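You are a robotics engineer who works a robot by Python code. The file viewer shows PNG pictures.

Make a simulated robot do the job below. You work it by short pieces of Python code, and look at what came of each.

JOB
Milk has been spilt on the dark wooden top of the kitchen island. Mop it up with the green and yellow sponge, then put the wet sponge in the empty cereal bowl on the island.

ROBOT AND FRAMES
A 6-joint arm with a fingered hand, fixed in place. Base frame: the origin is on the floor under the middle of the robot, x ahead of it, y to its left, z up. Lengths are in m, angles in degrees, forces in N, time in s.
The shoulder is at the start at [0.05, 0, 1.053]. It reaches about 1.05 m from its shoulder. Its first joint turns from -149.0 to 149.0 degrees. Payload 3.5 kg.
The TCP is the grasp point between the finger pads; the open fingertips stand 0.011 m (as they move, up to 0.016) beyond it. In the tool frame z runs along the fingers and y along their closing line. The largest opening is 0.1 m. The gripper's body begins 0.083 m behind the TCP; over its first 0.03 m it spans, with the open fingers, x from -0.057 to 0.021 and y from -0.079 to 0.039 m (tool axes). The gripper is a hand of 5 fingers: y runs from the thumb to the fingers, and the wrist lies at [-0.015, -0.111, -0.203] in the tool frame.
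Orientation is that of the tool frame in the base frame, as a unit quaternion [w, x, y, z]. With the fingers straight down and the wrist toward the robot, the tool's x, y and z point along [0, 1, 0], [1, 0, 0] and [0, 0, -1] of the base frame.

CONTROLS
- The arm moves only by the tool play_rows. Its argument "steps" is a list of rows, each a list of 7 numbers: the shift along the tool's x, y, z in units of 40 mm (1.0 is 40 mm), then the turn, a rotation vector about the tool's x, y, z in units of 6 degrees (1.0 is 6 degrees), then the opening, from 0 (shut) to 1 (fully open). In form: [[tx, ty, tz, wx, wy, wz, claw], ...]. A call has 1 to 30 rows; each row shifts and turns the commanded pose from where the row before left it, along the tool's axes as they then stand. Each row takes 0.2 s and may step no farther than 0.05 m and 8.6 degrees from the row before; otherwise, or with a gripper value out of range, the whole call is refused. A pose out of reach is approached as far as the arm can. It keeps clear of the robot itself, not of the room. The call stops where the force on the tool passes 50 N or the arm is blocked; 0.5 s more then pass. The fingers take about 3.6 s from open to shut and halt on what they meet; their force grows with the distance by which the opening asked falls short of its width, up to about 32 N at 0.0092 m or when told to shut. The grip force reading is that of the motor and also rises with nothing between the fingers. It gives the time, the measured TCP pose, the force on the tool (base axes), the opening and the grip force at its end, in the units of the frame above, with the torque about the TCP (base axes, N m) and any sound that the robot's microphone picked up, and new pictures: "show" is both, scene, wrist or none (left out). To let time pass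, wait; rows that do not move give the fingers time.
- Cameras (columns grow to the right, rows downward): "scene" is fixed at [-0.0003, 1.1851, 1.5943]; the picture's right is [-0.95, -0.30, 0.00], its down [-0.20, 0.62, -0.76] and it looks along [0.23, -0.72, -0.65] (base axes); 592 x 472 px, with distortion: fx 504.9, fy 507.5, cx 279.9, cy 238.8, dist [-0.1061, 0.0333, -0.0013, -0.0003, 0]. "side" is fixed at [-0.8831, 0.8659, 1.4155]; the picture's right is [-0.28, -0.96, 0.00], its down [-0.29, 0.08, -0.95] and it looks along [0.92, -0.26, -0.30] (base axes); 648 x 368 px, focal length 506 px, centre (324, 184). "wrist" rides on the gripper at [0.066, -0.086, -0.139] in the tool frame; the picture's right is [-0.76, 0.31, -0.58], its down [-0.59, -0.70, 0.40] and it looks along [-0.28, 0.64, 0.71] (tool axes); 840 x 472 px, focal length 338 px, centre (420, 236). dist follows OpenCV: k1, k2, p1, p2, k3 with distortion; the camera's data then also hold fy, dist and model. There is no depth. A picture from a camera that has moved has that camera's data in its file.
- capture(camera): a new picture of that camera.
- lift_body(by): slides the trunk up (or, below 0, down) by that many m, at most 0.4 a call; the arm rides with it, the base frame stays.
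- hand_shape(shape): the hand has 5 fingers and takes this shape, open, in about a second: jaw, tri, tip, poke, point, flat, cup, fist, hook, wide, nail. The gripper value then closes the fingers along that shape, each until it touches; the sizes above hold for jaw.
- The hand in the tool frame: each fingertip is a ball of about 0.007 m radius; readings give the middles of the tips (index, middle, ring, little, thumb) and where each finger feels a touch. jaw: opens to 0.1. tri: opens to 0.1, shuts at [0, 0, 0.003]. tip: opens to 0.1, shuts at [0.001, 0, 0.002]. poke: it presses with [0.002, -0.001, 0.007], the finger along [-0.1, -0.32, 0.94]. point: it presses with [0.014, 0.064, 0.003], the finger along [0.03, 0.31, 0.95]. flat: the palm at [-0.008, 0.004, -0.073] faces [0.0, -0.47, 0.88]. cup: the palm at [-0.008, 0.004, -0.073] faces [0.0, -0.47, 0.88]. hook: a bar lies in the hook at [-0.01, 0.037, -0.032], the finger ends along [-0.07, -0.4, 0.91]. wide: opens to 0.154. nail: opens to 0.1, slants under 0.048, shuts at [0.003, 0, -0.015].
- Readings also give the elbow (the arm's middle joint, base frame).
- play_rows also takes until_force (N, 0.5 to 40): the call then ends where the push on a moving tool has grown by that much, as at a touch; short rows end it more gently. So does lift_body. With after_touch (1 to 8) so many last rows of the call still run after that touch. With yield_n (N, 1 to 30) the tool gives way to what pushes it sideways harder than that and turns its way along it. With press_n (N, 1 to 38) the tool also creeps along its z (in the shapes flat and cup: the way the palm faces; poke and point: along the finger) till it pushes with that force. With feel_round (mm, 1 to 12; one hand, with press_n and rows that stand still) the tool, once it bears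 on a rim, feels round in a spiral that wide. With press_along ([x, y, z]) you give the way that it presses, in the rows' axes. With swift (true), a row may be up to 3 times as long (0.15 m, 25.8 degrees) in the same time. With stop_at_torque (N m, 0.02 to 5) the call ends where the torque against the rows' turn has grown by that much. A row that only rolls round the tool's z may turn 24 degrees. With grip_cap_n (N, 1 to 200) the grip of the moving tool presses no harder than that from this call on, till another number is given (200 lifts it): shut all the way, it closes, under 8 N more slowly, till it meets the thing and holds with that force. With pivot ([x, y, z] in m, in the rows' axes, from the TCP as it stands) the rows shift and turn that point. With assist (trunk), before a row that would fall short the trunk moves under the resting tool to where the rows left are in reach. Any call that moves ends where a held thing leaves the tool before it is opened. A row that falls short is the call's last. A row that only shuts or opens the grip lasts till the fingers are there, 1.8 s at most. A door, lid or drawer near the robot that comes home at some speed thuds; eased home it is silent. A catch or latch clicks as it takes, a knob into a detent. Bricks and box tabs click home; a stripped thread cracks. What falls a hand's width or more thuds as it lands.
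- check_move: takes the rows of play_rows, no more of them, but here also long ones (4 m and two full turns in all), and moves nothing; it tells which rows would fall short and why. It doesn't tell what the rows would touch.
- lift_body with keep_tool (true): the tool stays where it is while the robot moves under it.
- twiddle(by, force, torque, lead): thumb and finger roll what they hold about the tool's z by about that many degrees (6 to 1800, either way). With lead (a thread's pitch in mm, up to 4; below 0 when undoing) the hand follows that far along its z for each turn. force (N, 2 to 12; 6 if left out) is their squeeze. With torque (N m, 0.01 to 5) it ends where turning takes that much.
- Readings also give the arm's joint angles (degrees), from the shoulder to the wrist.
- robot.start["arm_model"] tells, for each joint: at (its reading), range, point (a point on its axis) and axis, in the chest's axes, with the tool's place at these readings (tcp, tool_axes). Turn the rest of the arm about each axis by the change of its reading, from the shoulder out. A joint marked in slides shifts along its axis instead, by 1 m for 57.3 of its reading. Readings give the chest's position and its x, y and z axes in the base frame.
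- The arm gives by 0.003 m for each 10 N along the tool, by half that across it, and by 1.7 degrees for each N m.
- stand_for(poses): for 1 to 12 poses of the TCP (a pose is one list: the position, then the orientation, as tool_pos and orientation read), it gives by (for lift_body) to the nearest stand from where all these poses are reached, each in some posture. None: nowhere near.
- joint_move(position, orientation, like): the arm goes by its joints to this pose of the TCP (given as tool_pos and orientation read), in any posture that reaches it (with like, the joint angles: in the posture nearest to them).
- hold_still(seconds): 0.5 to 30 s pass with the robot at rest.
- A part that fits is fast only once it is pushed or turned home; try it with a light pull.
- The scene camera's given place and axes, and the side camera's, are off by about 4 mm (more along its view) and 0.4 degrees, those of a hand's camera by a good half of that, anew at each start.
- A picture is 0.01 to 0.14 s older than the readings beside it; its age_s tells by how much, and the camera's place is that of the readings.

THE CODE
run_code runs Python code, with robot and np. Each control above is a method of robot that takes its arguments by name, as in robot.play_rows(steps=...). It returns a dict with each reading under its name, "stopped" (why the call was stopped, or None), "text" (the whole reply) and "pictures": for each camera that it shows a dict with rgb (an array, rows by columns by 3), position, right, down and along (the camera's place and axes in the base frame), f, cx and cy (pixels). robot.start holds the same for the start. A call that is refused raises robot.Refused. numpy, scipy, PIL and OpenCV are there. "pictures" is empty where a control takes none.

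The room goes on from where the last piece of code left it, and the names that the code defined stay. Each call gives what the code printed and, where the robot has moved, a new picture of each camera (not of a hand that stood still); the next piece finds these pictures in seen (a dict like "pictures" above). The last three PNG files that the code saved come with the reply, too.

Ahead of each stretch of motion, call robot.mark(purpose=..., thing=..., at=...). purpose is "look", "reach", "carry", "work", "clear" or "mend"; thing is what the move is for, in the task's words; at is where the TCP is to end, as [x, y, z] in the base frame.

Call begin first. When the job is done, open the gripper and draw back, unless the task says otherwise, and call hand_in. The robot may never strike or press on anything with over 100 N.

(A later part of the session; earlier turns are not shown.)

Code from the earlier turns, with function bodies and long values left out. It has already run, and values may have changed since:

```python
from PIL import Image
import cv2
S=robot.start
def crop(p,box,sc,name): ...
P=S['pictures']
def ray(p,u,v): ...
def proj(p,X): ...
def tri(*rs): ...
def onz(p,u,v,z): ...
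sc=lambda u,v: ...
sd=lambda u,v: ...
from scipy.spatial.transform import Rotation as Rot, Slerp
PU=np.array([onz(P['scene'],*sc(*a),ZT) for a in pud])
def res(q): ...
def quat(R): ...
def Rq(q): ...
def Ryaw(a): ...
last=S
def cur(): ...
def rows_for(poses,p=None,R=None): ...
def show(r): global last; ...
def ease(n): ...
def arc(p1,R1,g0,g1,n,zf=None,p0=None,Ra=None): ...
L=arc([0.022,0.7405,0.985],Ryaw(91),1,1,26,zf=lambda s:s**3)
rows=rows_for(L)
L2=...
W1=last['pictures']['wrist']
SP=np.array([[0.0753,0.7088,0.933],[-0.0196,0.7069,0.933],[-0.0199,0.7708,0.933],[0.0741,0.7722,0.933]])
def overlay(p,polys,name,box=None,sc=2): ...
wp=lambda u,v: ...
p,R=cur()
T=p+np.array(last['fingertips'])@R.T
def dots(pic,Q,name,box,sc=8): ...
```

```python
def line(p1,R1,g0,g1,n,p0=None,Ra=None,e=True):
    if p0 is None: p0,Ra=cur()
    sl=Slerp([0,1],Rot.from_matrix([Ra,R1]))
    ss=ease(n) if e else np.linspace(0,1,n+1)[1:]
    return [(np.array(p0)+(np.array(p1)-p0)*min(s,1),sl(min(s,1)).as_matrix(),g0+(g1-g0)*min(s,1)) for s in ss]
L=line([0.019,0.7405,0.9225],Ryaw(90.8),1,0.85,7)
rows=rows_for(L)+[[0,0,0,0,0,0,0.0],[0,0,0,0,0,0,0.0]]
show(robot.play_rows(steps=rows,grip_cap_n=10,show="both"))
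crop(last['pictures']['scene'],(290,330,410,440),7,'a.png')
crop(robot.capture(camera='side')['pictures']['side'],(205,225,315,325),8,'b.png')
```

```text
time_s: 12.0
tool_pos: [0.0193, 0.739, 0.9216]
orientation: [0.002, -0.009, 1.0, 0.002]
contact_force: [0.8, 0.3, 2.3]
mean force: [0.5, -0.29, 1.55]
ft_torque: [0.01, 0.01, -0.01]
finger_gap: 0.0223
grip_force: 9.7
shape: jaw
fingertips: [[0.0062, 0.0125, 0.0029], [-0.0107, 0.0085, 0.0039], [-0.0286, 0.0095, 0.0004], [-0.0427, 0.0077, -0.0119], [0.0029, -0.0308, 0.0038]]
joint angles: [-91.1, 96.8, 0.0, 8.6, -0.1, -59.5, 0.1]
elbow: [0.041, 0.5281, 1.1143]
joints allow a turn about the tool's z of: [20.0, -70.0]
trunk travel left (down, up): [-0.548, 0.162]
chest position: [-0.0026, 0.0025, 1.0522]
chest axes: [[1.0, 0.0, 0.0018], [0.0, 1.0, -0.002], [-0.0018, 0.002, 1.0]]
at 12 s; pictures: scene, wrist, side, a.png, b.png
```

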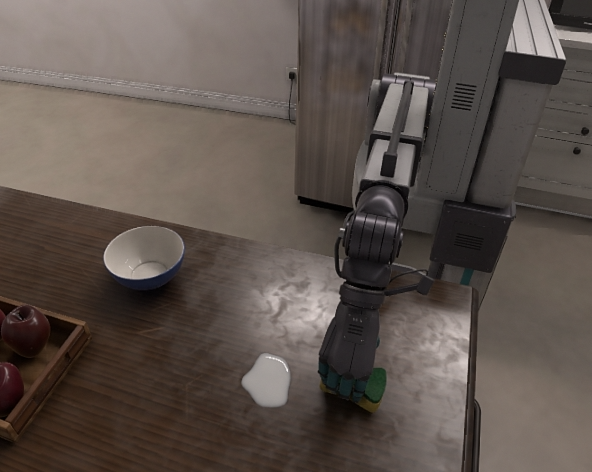

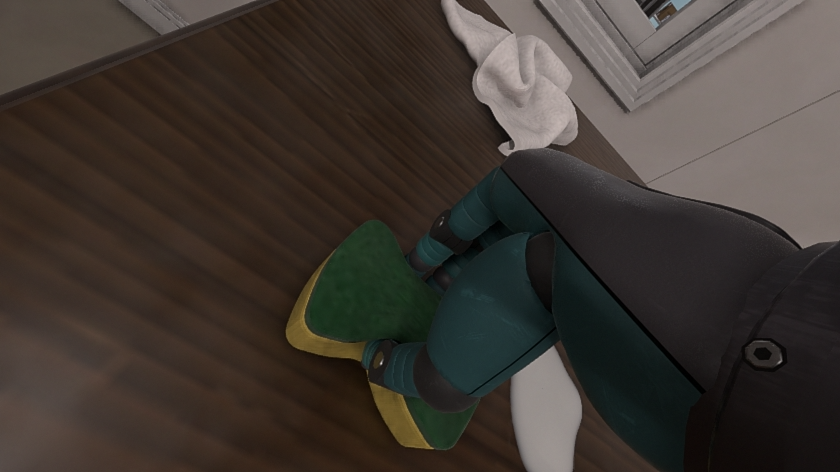

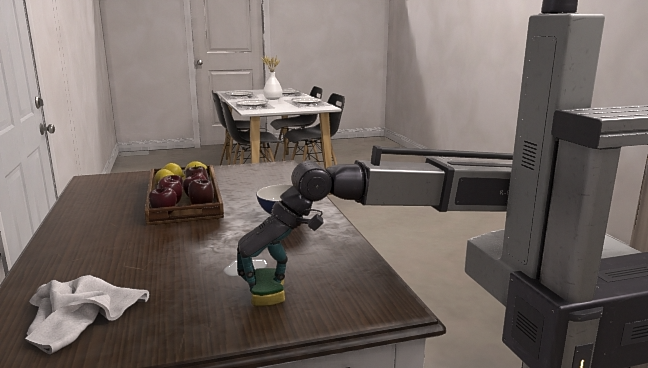

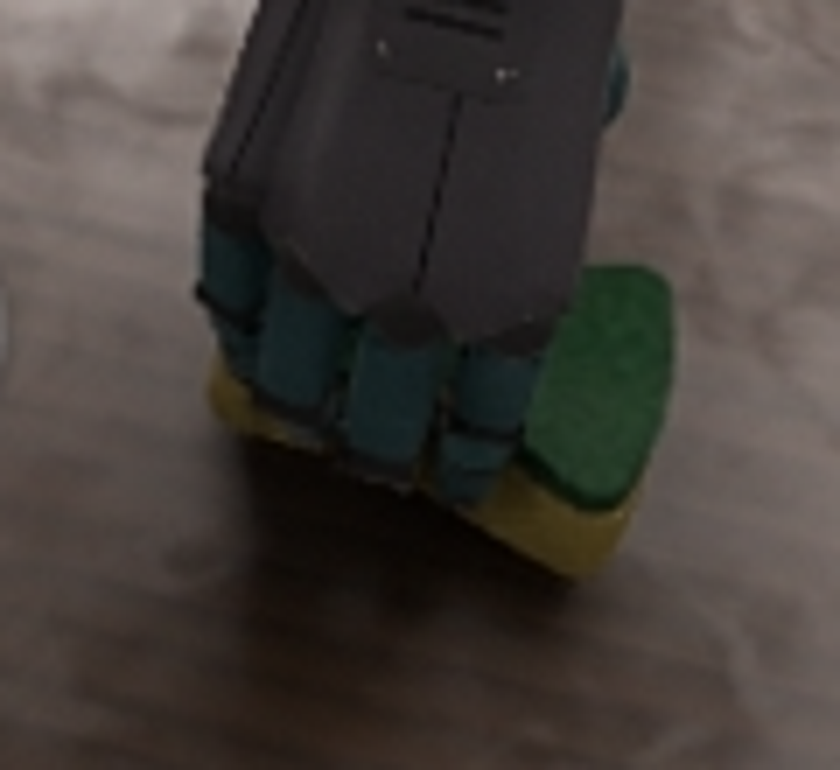

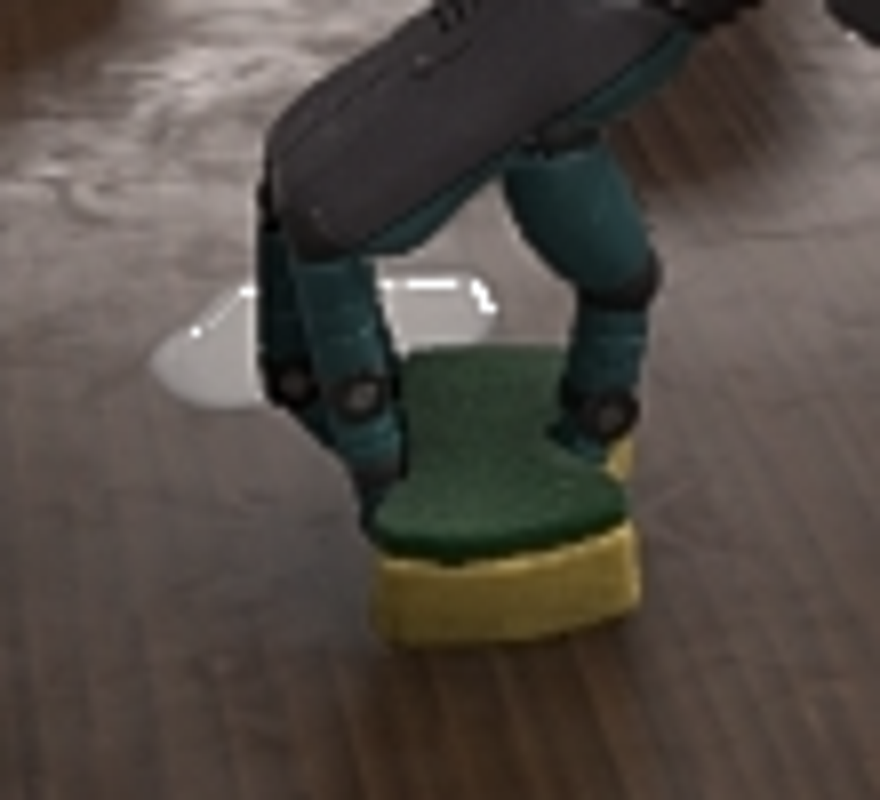

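```python
G=0.43
show(robot.play_rows(steps=[[0,0,0,0,0,0,G]],show="both"))
crop(last['pictures']['scene'],(290,330,410,440),7,'a.png')
crop(robot.capture(camera='side')['pictures']['side'],(205,225,315,325),8,'b.png')
```

```text
time_s: 13.3
tool_pos: [0.0192, 0.739, 0.9211]
orientation: [0.002, -0.009, 1.0, 0.002]
contact_force: [0.5, -0.3, 1.3]
mean force: [0.14, -0.47, 1.22]
ft_torque: [-0.04, -0.01, 0.01]
finger_gap: 0.05
grip_force: 10.4
shape: jaw
fingertips: [[0.0056, 0.0314, 0.0043], [-0.0106, 0.0331, 0.0032], [-0.0278, 0.0319, 0.0], [-0.0424, 0.0291, -0.0125], [0.0004, -0.0294, 0.0033]]
joint angles: [-91.1, 96.7, 0.0, 8.6, -0.1, -59.4, 0.1]
elbow: [0.041, 0.5281, 1.1143]
joints allow a turn about the tool's z of: [20.0, -70.0]
trunk travel left (down, up): [-0.548, 0.162]
chest position: [-0.0027, 0.0026, 1.0522]
chest axes: [[1.0, 0.0, 0.0019], [0.0, 1.0, -0.002], [-0.0019, 0.002, 1.0]]
at 13 s; pictures: scene, wrist, side, a.png, b.png
```

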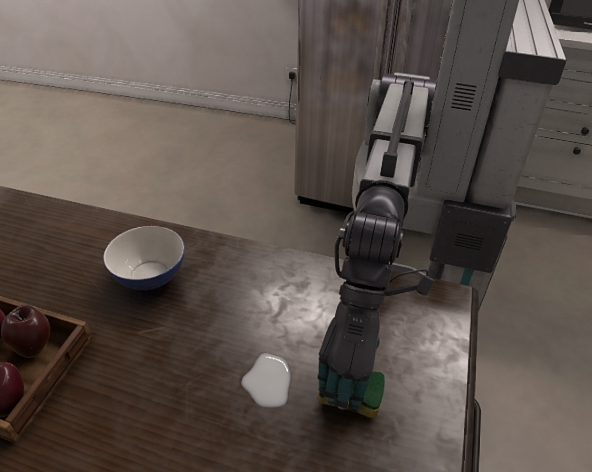

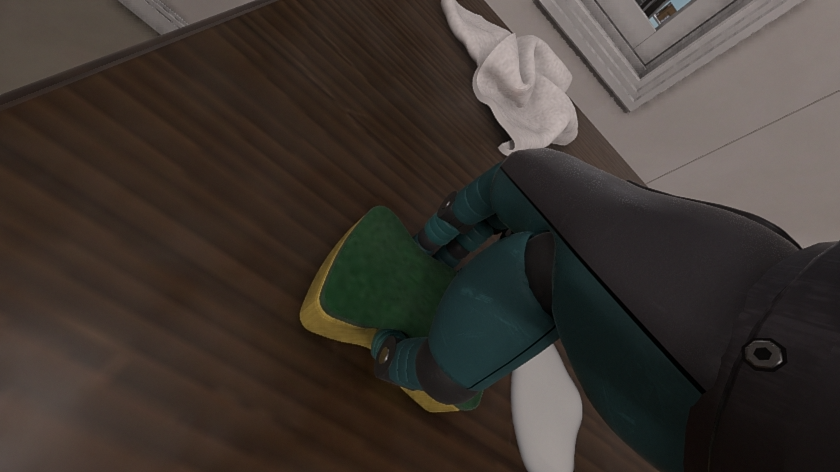

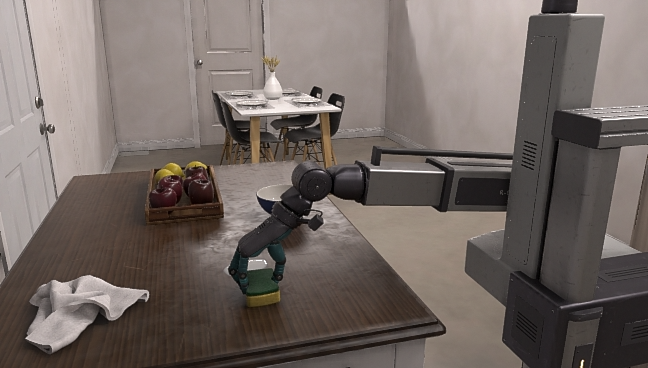

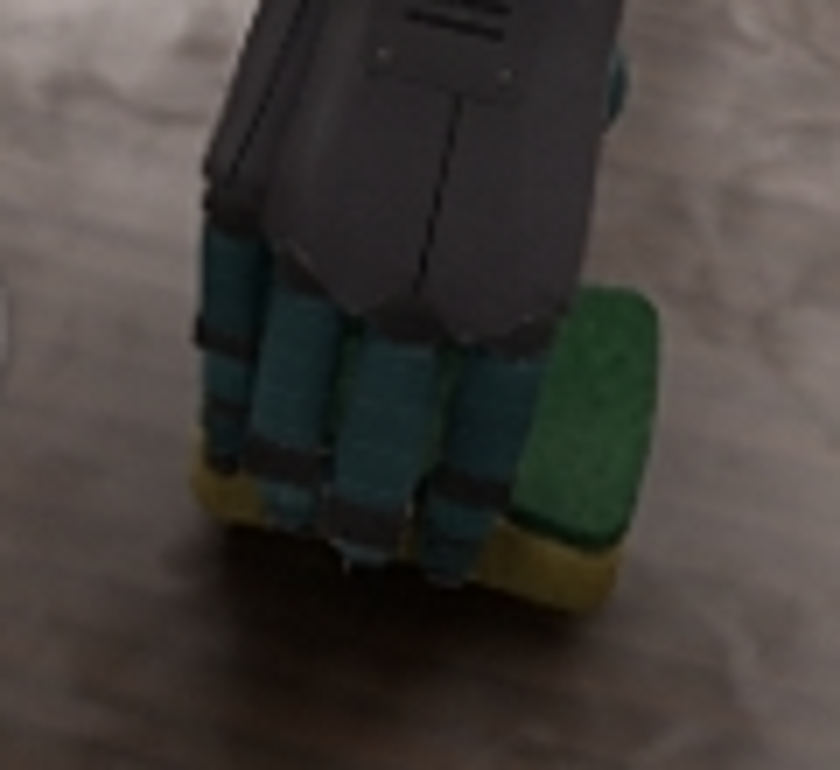

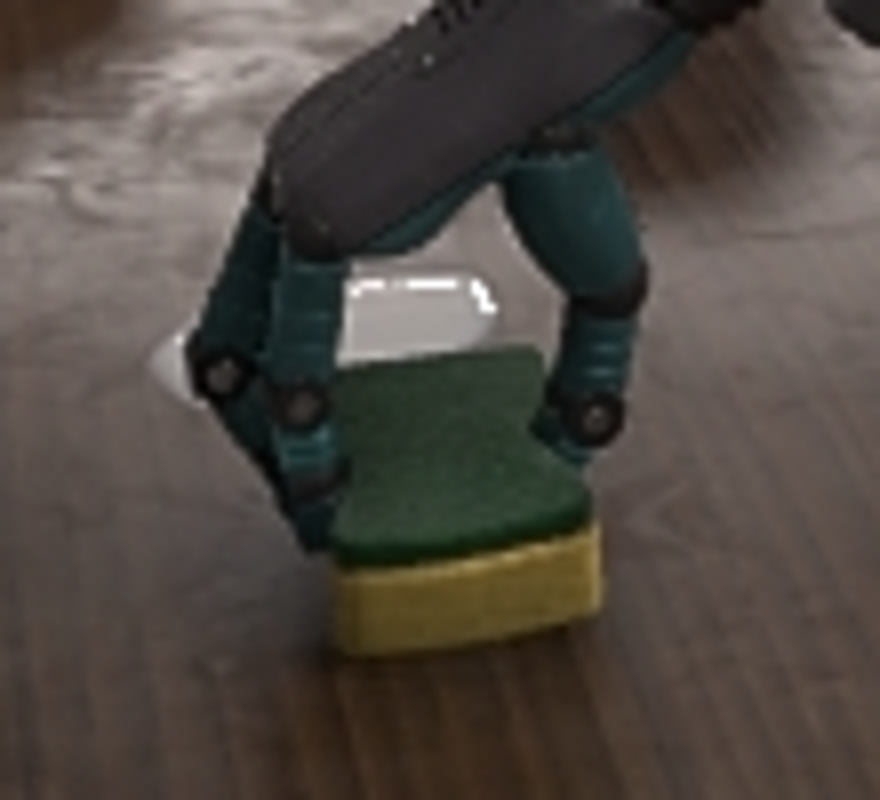

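```python
robot.mark(purpose="carry",thing="green and yellow sponge",at=[0.152,0.828,0.922])
p0,Ra=cur();p1=np.array([0.152,0.828,0.922]);Rw=Ryaw(90)
c1=p0+[0.0,0.01,0.04];c2=p1+[-0.02,0,0.04]
sl=Slerp([0,1],Rot.from_matrix([Ra,Rw]))
def bez(a,b,c,d,s): return (1-s)**3*a+3*s*(1-s)**2*b+3*s*s*(1-s)*c+s**3*d
L=[(bez(p0,c1,c2,p1,min(s,1)),sl(min(s,1)).as_matrix(),G) for s in ease(14)]
show(robot.play_rows(steps=rows_for(L),show="both"))
def views():
    crop(robot.capture(camera='scene')['pictures']['scene'],(190,300,370,472),5,'a.png')
    crop(robot.capture(camera='side')['pictures']['side'],(170,210,320,310),7,'b.png')
views()
```

```text
time_s: 16.8
tool_pos: [0.1515, 0.8263, 0.9207]
orientation: [0.001, 0.0, 1.0, 0.001]
contact_force: [-1.1, -0.1, 1.2]
ft_torque: [-0.04, 0.02, 0.0]
finger_gap: 0.0395
grip_force: 1.6
shape: jaw
fingertips: [[0.0053, 0.0288, 0.004], [-0.011, 0.0283, 0.0038], [-0.028, 0.0261, 0.0022], [-0.0425, 0.0257, -0.0119], [0.0028, -0.0284, 0.0024]]
joint angles: [-80.6, 95.8, 0.0, 14.2, 6.8, -59.0, -11.0]
elbow: [0.1513, 0.6172, 1.1133]
joints allow a turn about the tool's z of: [90.0, -60.0]
trunk travel left (down, up): [-0.548, 0.162]
chest position: [-0.0025, 0.0026, 1.0522]
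chest axes: [[1.0, 0.0, 0.0017], [0.0, 1.0, -0.0021], [-0.0017, 0.0021, 1.0]]
at 17 s; pictures: scene, wrist, side, a.png, b.png
```

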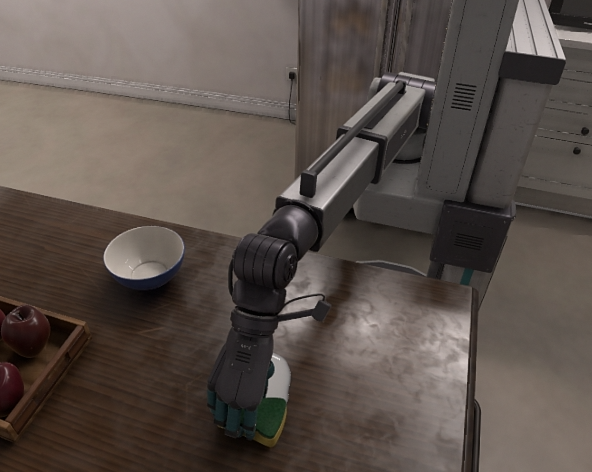

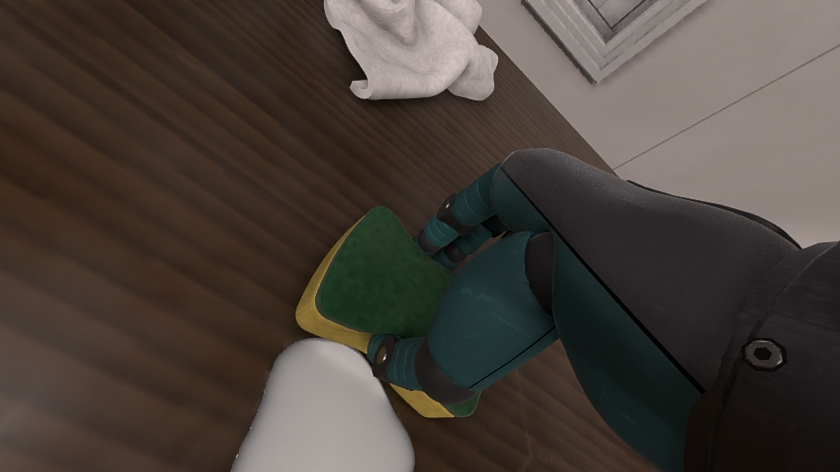

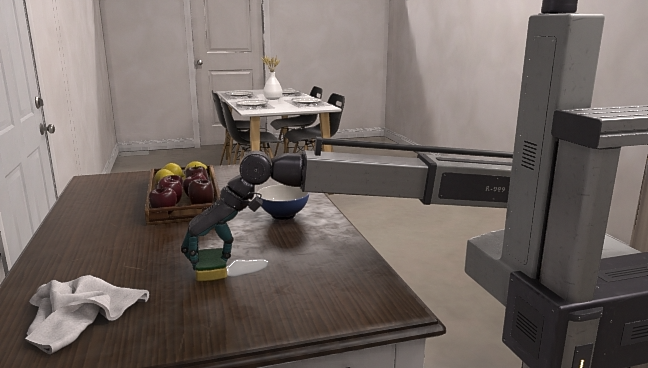

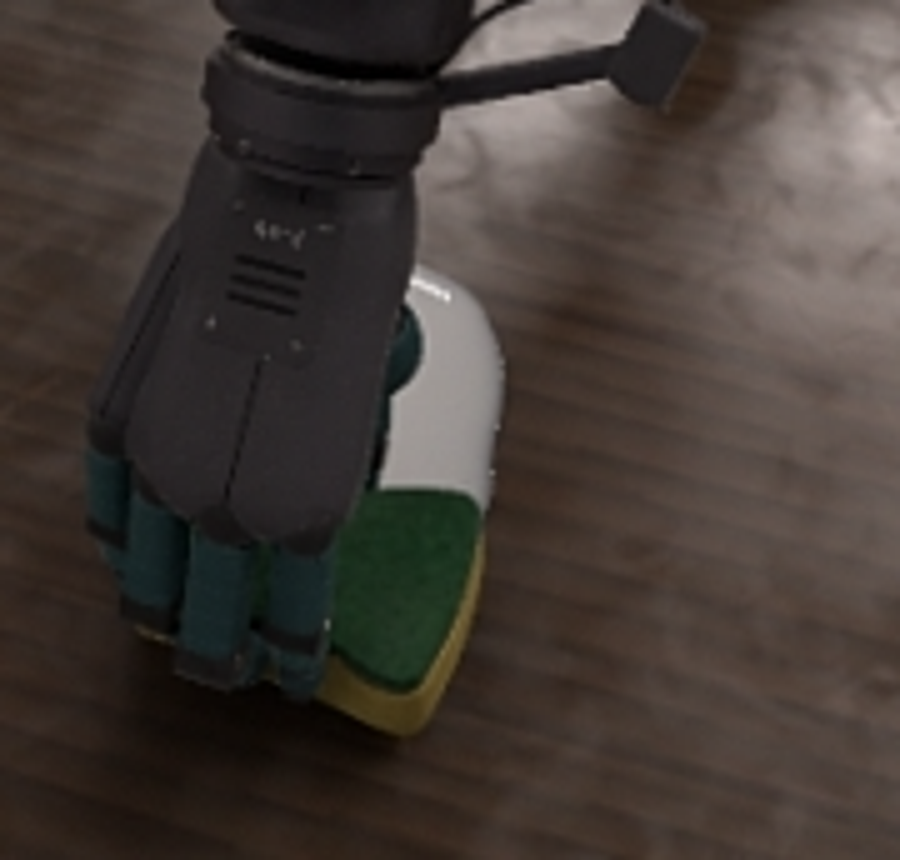

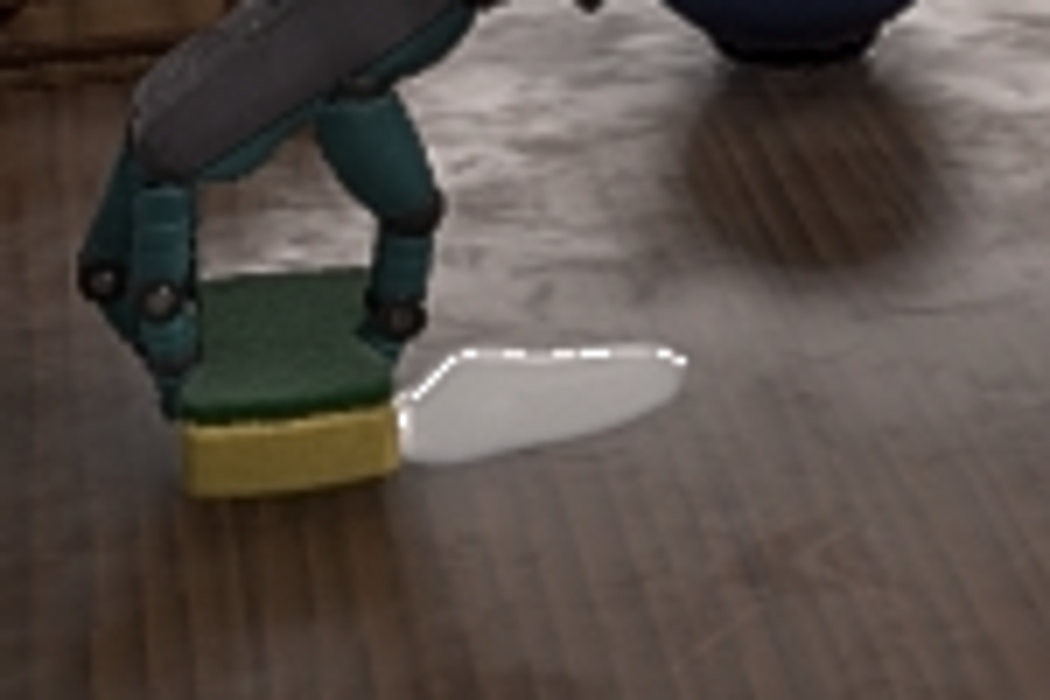

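```python
robot.mark(purpose="work",thing="spilt milk",at=[0.152,0.665,0.918])
p0,Ra=cur()
L=[]
for i in range(1,25):
    L.append((np.array([0.1515,p0[1]-0.0034*i,p0[2]-0.003*min(1,i/3)]),Ra,G))
show(robot.play_rows(steps=rows_for(L),show="both"))
views()
```

```text
time_s: 22.1
tool_pos: [0.1525, 0.7482, 0.9206]
orientation: [0.001, 0.0, 1.0, 0.001]
contact_force: [0.0, 1.5, 3.9]
ft_torque: [0.03, -0.04, 0.0]
finger_gap: 0.0404
grip_force: 3.1
shape: jaw
fingertips: [[0.0063, 0.0295, 0.0038], [-0.0112, 0.0299, 0.0047], [-0.028, 0.0261, 0.0022], [-0.0425, 0.0257, -0.0119], [0.0006, -0.0283, 0.0039]]
joint angles: [-79.4, 96.3, 0.0, 9.6, 7.6, -59.7, -12.3]
elbow: [0.1494, 0.5357, 1.1113]
joints allow a turn about the tool's z of: [120.0, -60.0]
trunk travel left (down, up): [-0.548, 0.162]
chest position: [-0.0025, 0.0026, 1.0522]
chest axes: [[1.0, 0.0, 0.0017], [0.0, 1.0, -0.0021], [-0.0017, 0.0021, 1.0]]
at 22 s; pictures: scene, wrist, side, a.png, b.png
```

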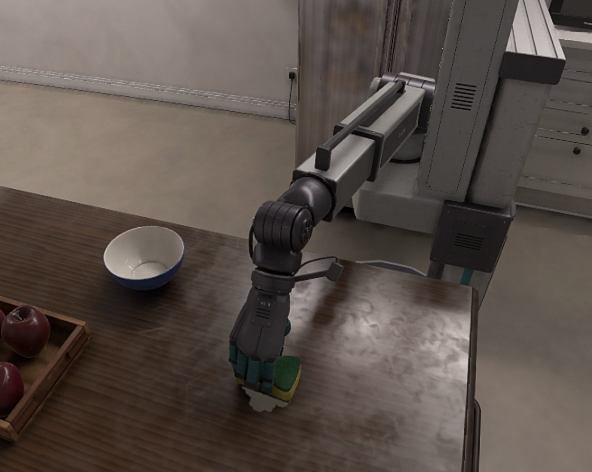

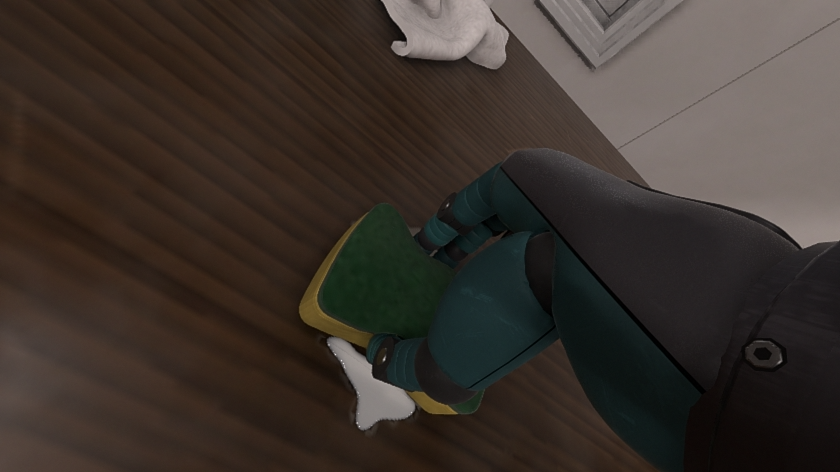

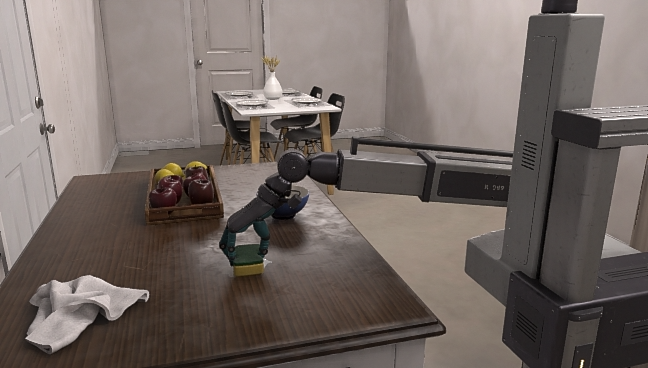

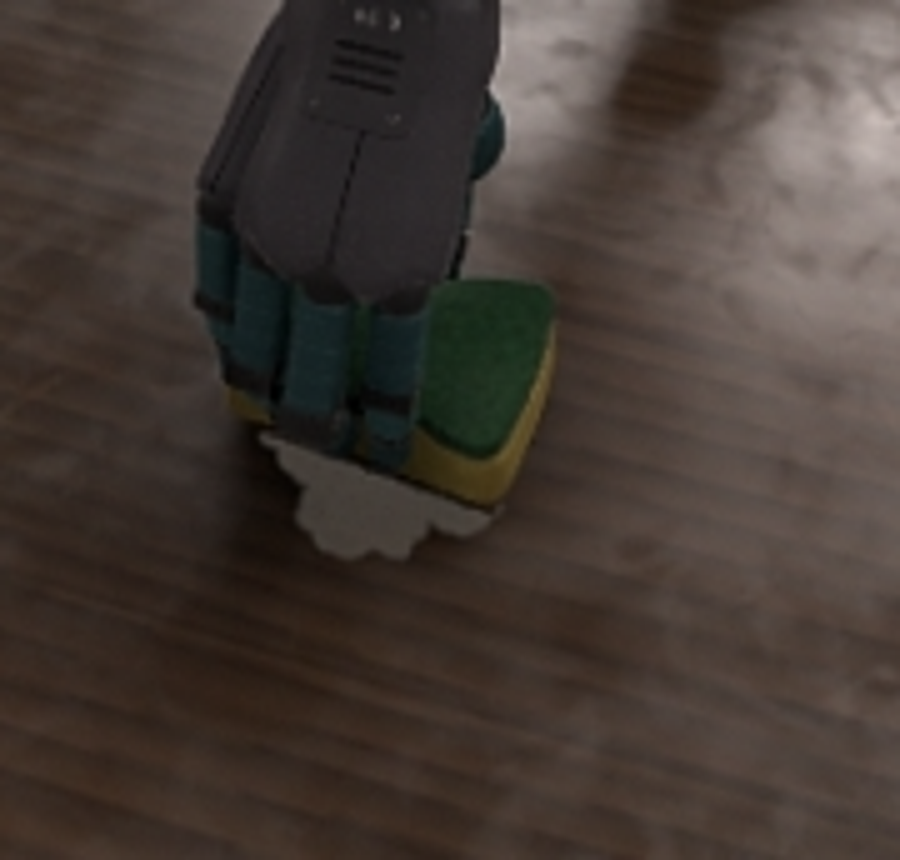

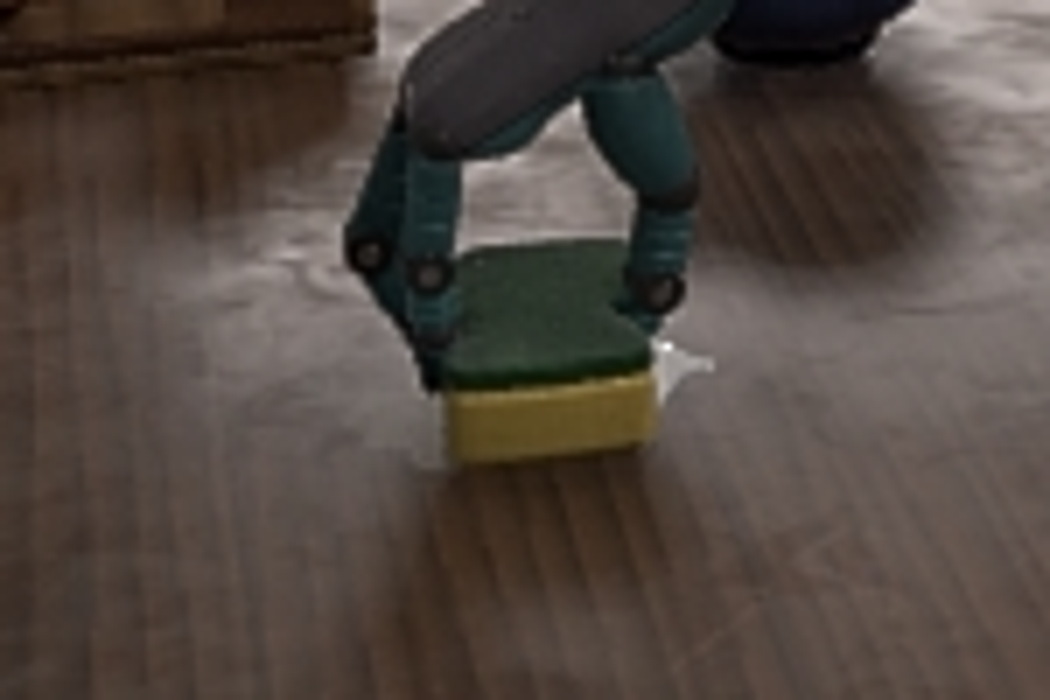

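```python
p0,Ra=cur()
L=[(p0+[0,-0.003*i,-0.001*min(1,i/3)],Ra,G) for i in range(1,24)]
show(robot.play_rows(steps=rows_for(L),show="both"))
views()
```

```text
time_s: 27.2
tool_pos: [0.152, 0.6783, 0.9202]
orientation: [0.001, 0.0, 1.0, 0.002]
contact_force: [-0.1, 2.1, 4.1]
ft_torque: [0.01, -0.03, 0.0]
finger_gap: 0.0422
grip_force: 0.9
shape: jaw
fingertips: [[0.0063, 0.0295, 0.0038], [-0.0112, 0.0299, 0.0047], [-0.028, 0.0261, 0.0022], [-0.0422, 0.0249, -0.0121], [0.0016, -0.0292, 0.0038]]
joint angles: [-78.1, 97.0, 0.0, 5.8, 8.5, -60.4, -13.8]
elbow: [0.1496, 0.4645, 1.1109]
joints allow a turn about the tool's z of: [120.0, -50.0]
trunk travel left (down, up): [-0.548, 0.162]
chest position: [-0.0025, 0.0025, 1.0522]
chest axes: [[1.0, 0.0, 0.0017], [0.0, 1.0, -0.002], [-0.0017, 0.002, 1.0]]
at 27 s; pictures: scene, wrist, side, a.png, b.png
```

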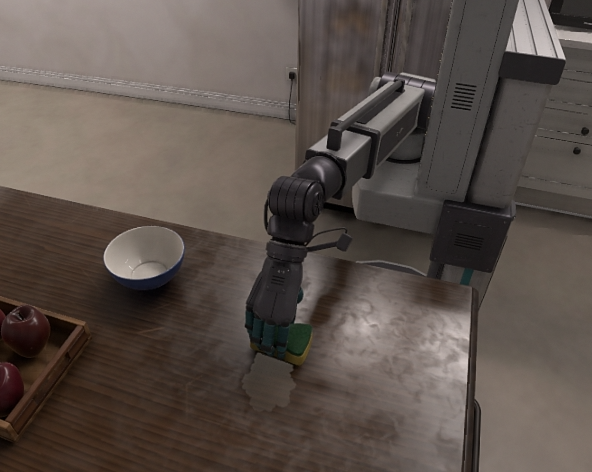

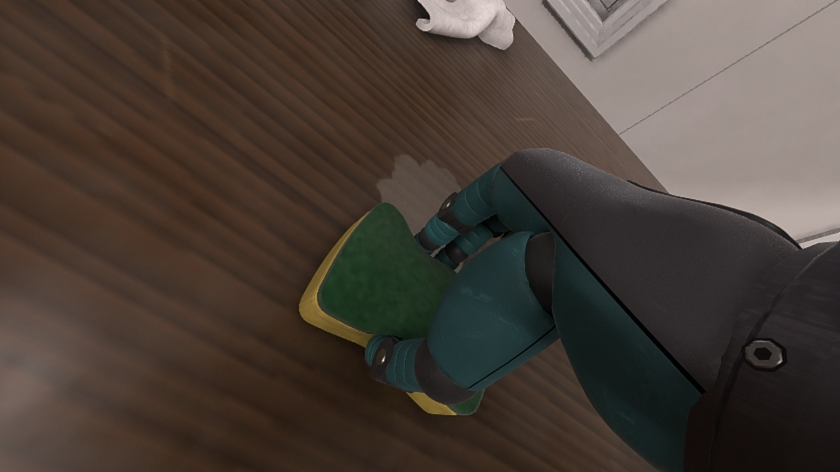

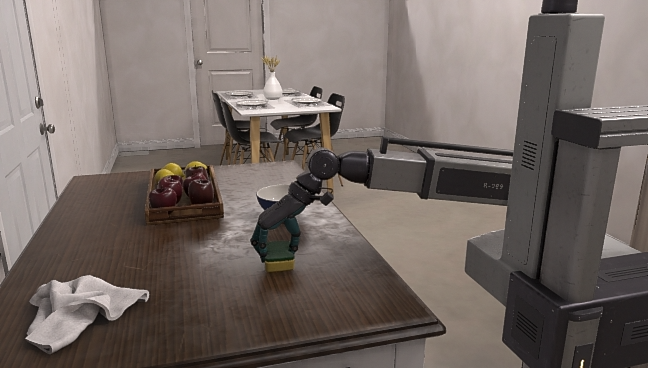

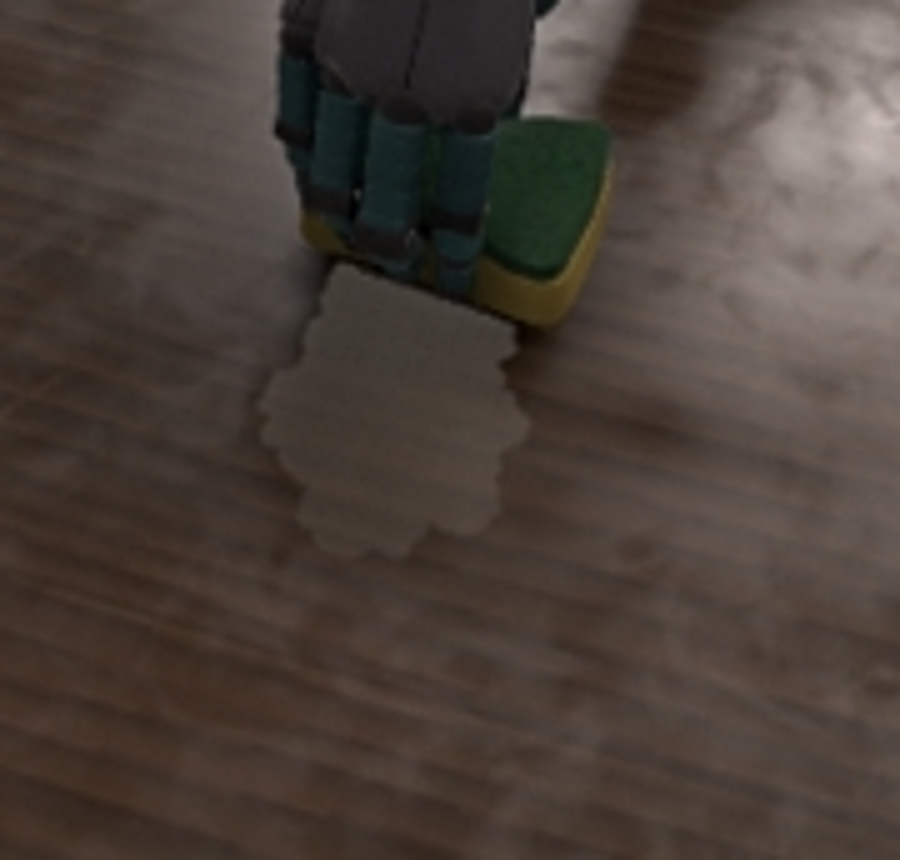

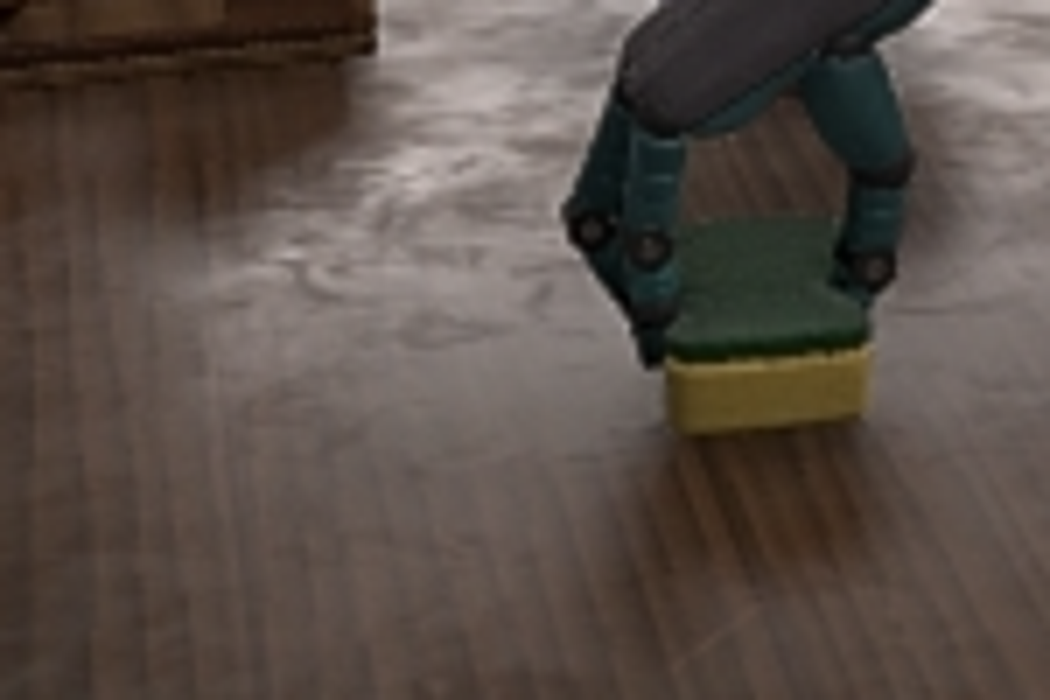

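```python
s2=lambda u,v:(190+u/5-.5,300+v/5-.5)
F=np.array([onz(seen['scene'],*s2(*a),0.900)-[0.005,0,0] for a in [(335,265),(300,355),(258,410),(265,440),(300,520),(340,558),(405,558),(470,535),(498,505),(530,425),(505,375),(517,325)]])
print(F)
W=seen['wrist']
print([onz(W,u,v,0.900) for u,v in [(377,185),(397,157),(428,160),(457,176),(300,315),(478,413)]])
A1=seen['scene']['rgb'].copy()
crop(W,(280,130,520,430),3,'a.png')
```

```text
[[0.1901 0.7031 0.9   ]
 [0.1889 0.7406 0.9   ]
 [0.1944 0.7645 0.9   ]
 [0.1883 0.7743 0.9   ]
 [0.1678 0.7978 0.9   ]
 [0.1517 0.8064 0.9   ]
 [0.1328 0.8003 0.9   ]
 [0.1162 0.7867 0.9   ]
 [0.1111 0.774  0.9   ]
 [0.1098 0.7432 0.9   ]
 [0.1229 0.7276 0.9   ]
 [0.1248 0.7077 0.9   ]]
[array([0.1067, 0.7479, 0.9   ]), array([0.1078, 0.7824, 0.9   ]), array([0.1291, 0.8036, 0.9   ]), array([0.157, 0.813, 0.9  ]), array([0.1093, 0.6505, 0.9   ]), array([0.2243, 0.6559, 0.9   ])]
at 27 s; pictures: a.png
```

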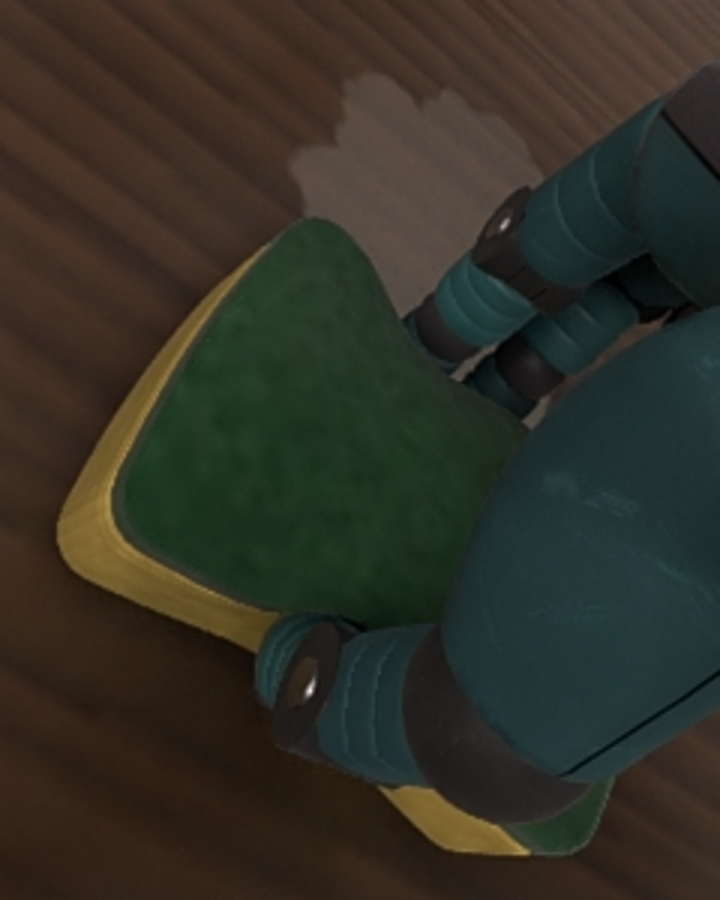

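```python
robot.mark(purpose="work",thing="spilt milk",at=[0.147,0.83,0.919])
p0,Ra=cur()
n=28
L=[]
for i in range(1,n+1):
    s=i/n
    L.append((np.array([p0[0]-0.010*np.sin(np.pi*min(s*1.0,1))**0.7*(s<1)-0.0*s,p0[1]+(0.835-p0[1])*s,p0[2]-0.001*min(1,i/3)]),Ra,G))
show(robot.play_rows(steps=rows_for(L),show="both"))
views()
```

```text
time_s: 33.2
tool_pos: [0.1507, 0.8336, 0.918]
orientation: [-0.001, -0.001, 1.0, 0.0]
contact_force: [-1.2, -2.2, 4.6]
ft_torque: [-0.08, -0.02, 0.0]
finger_gap: 0.043
grip_force: 0.3
shape: jaw
fingertips: [[0.0057, 0.0283, 0.004], [-0.0105, 0.0286, 0.0041], [-0.028, 0.025, 0.0005], [-0.0422, 0.0249, -0.0121], [0.0017, -0.0328, 0.0041]]
joint angles: [-80.7, 95.5, 0.0, 14.5, 6.7, -58.9, -10.9]
elbow: [0.152, 0.6248, 1.1116]
joints allow a turn about the tool's z of: [80.0, -50.0]
trunk travel left (down, up): [-0.548, 0.162]
chest position: [-0.0025, 0.0022, 1.0522]
chest axes: [[1.0, 0.0, 0.0017], [0.0, 1.0, -0.0017], [-0.0017, 0.0017, 1.0]]
at 33 s; pictures: scene, wrist, side, a.png, b.png
```

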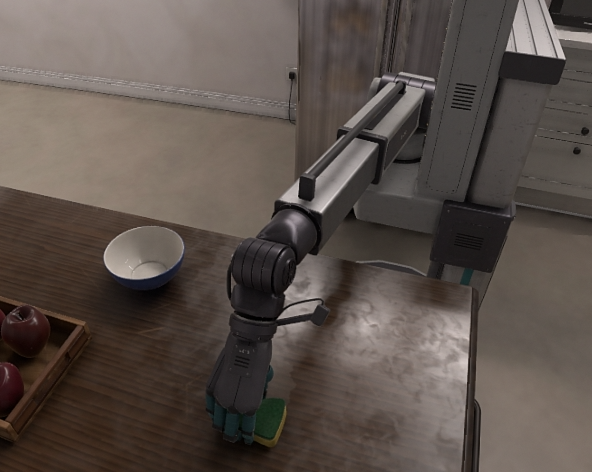

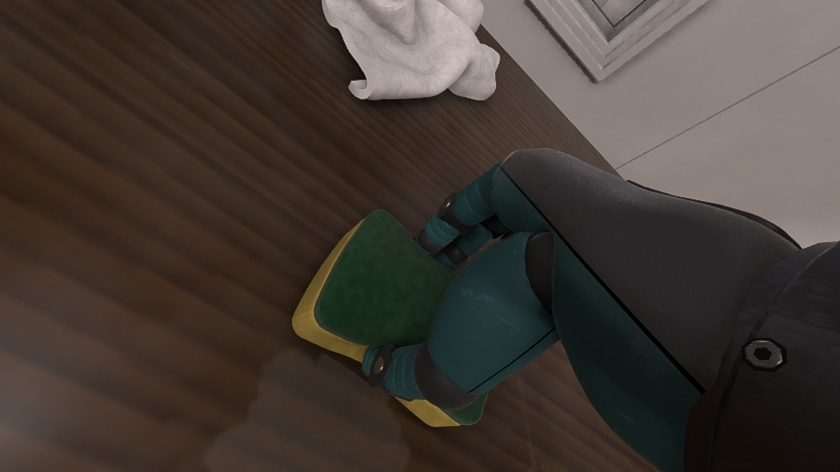

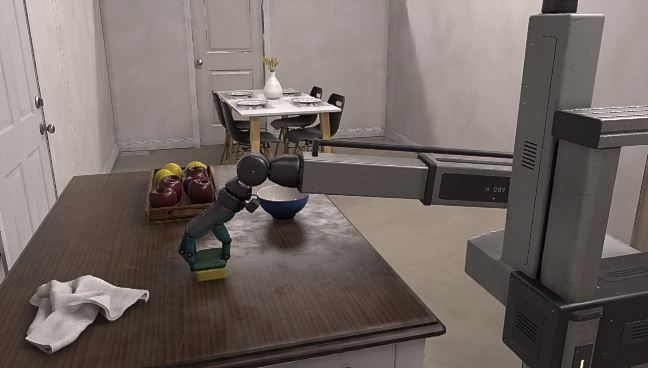

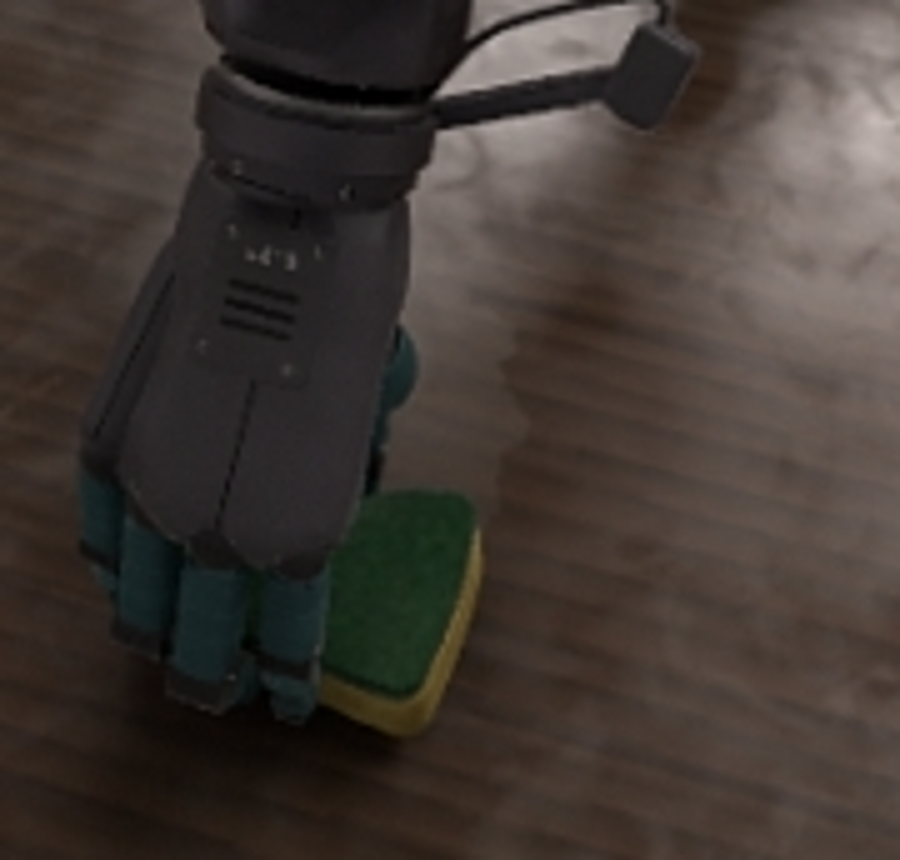

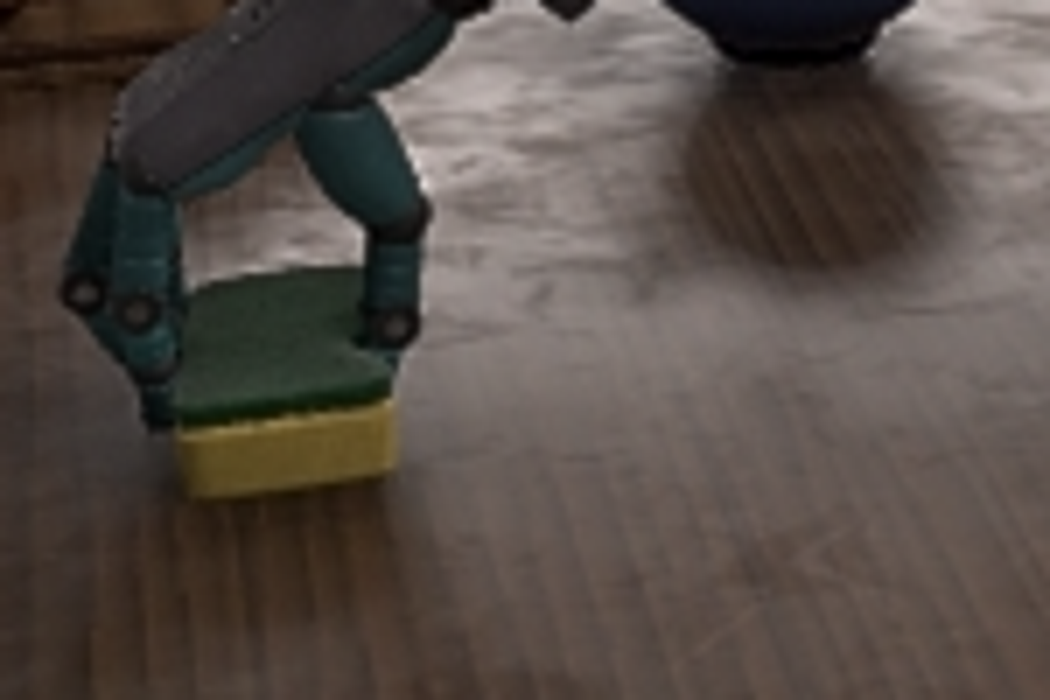

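```python
robot.mark(purpose="work",thing="spilt milk",at=[0.155,0.655,0.919])
G=0.395
p0,Ra=cur()
n=30
L=[]
for i in range(1,n+1):
    s=i/n
    L.append((np.array([p0[0]+0.006*np.sin(np.pi*s)+0.004*s,p0[1]+(0.650-p0[1])*s,p0[2]]),Ra,G))
show(robot.play_rows(steps=rows_for(L),show="both"))
views()
```

```text
time_s: 39.6
tool_pos: [0.1557, 0.6532, 0.9181]
orientation: [0.001, -0.001, 1.0, 0.003]
contact_force: [-0.6, 2.2, 4.3]
ft_torque: [0.04, -0.06, 0.0]
finger_gap: 0.0398
grip_force: 1.2
shape: jaw
fingertips: [[0.0058, 0.0295, 0.0039], [-0.0105, 0.0286, 0.0041], [-0.0284, 0.0286, 0.0006], [-0.0423, 0.0231, -0.0119], [0.0007, -0.0282, 0.0039]]
joint angles: [-77.1, 97.1, 0.0, 4.4, 9.1, -60.7, -14.8]
elbow: [0.1505, 0.4418, 1.1071]
joints allow a turn about the tool's z of: [120.0, -50.0]
trunk travel left (down, up): [-0.548, 0.162]
chest position: [-0.0025, 0.0024, 1.0522]
chest axes: [[1.0, 0.0, 0.0017], [0.0, 1.0, -0.0019], [-0.0017, 0.0019, 1.0]]
at 40 s; pictures: scene, wrist, side, a.png, b.png
```

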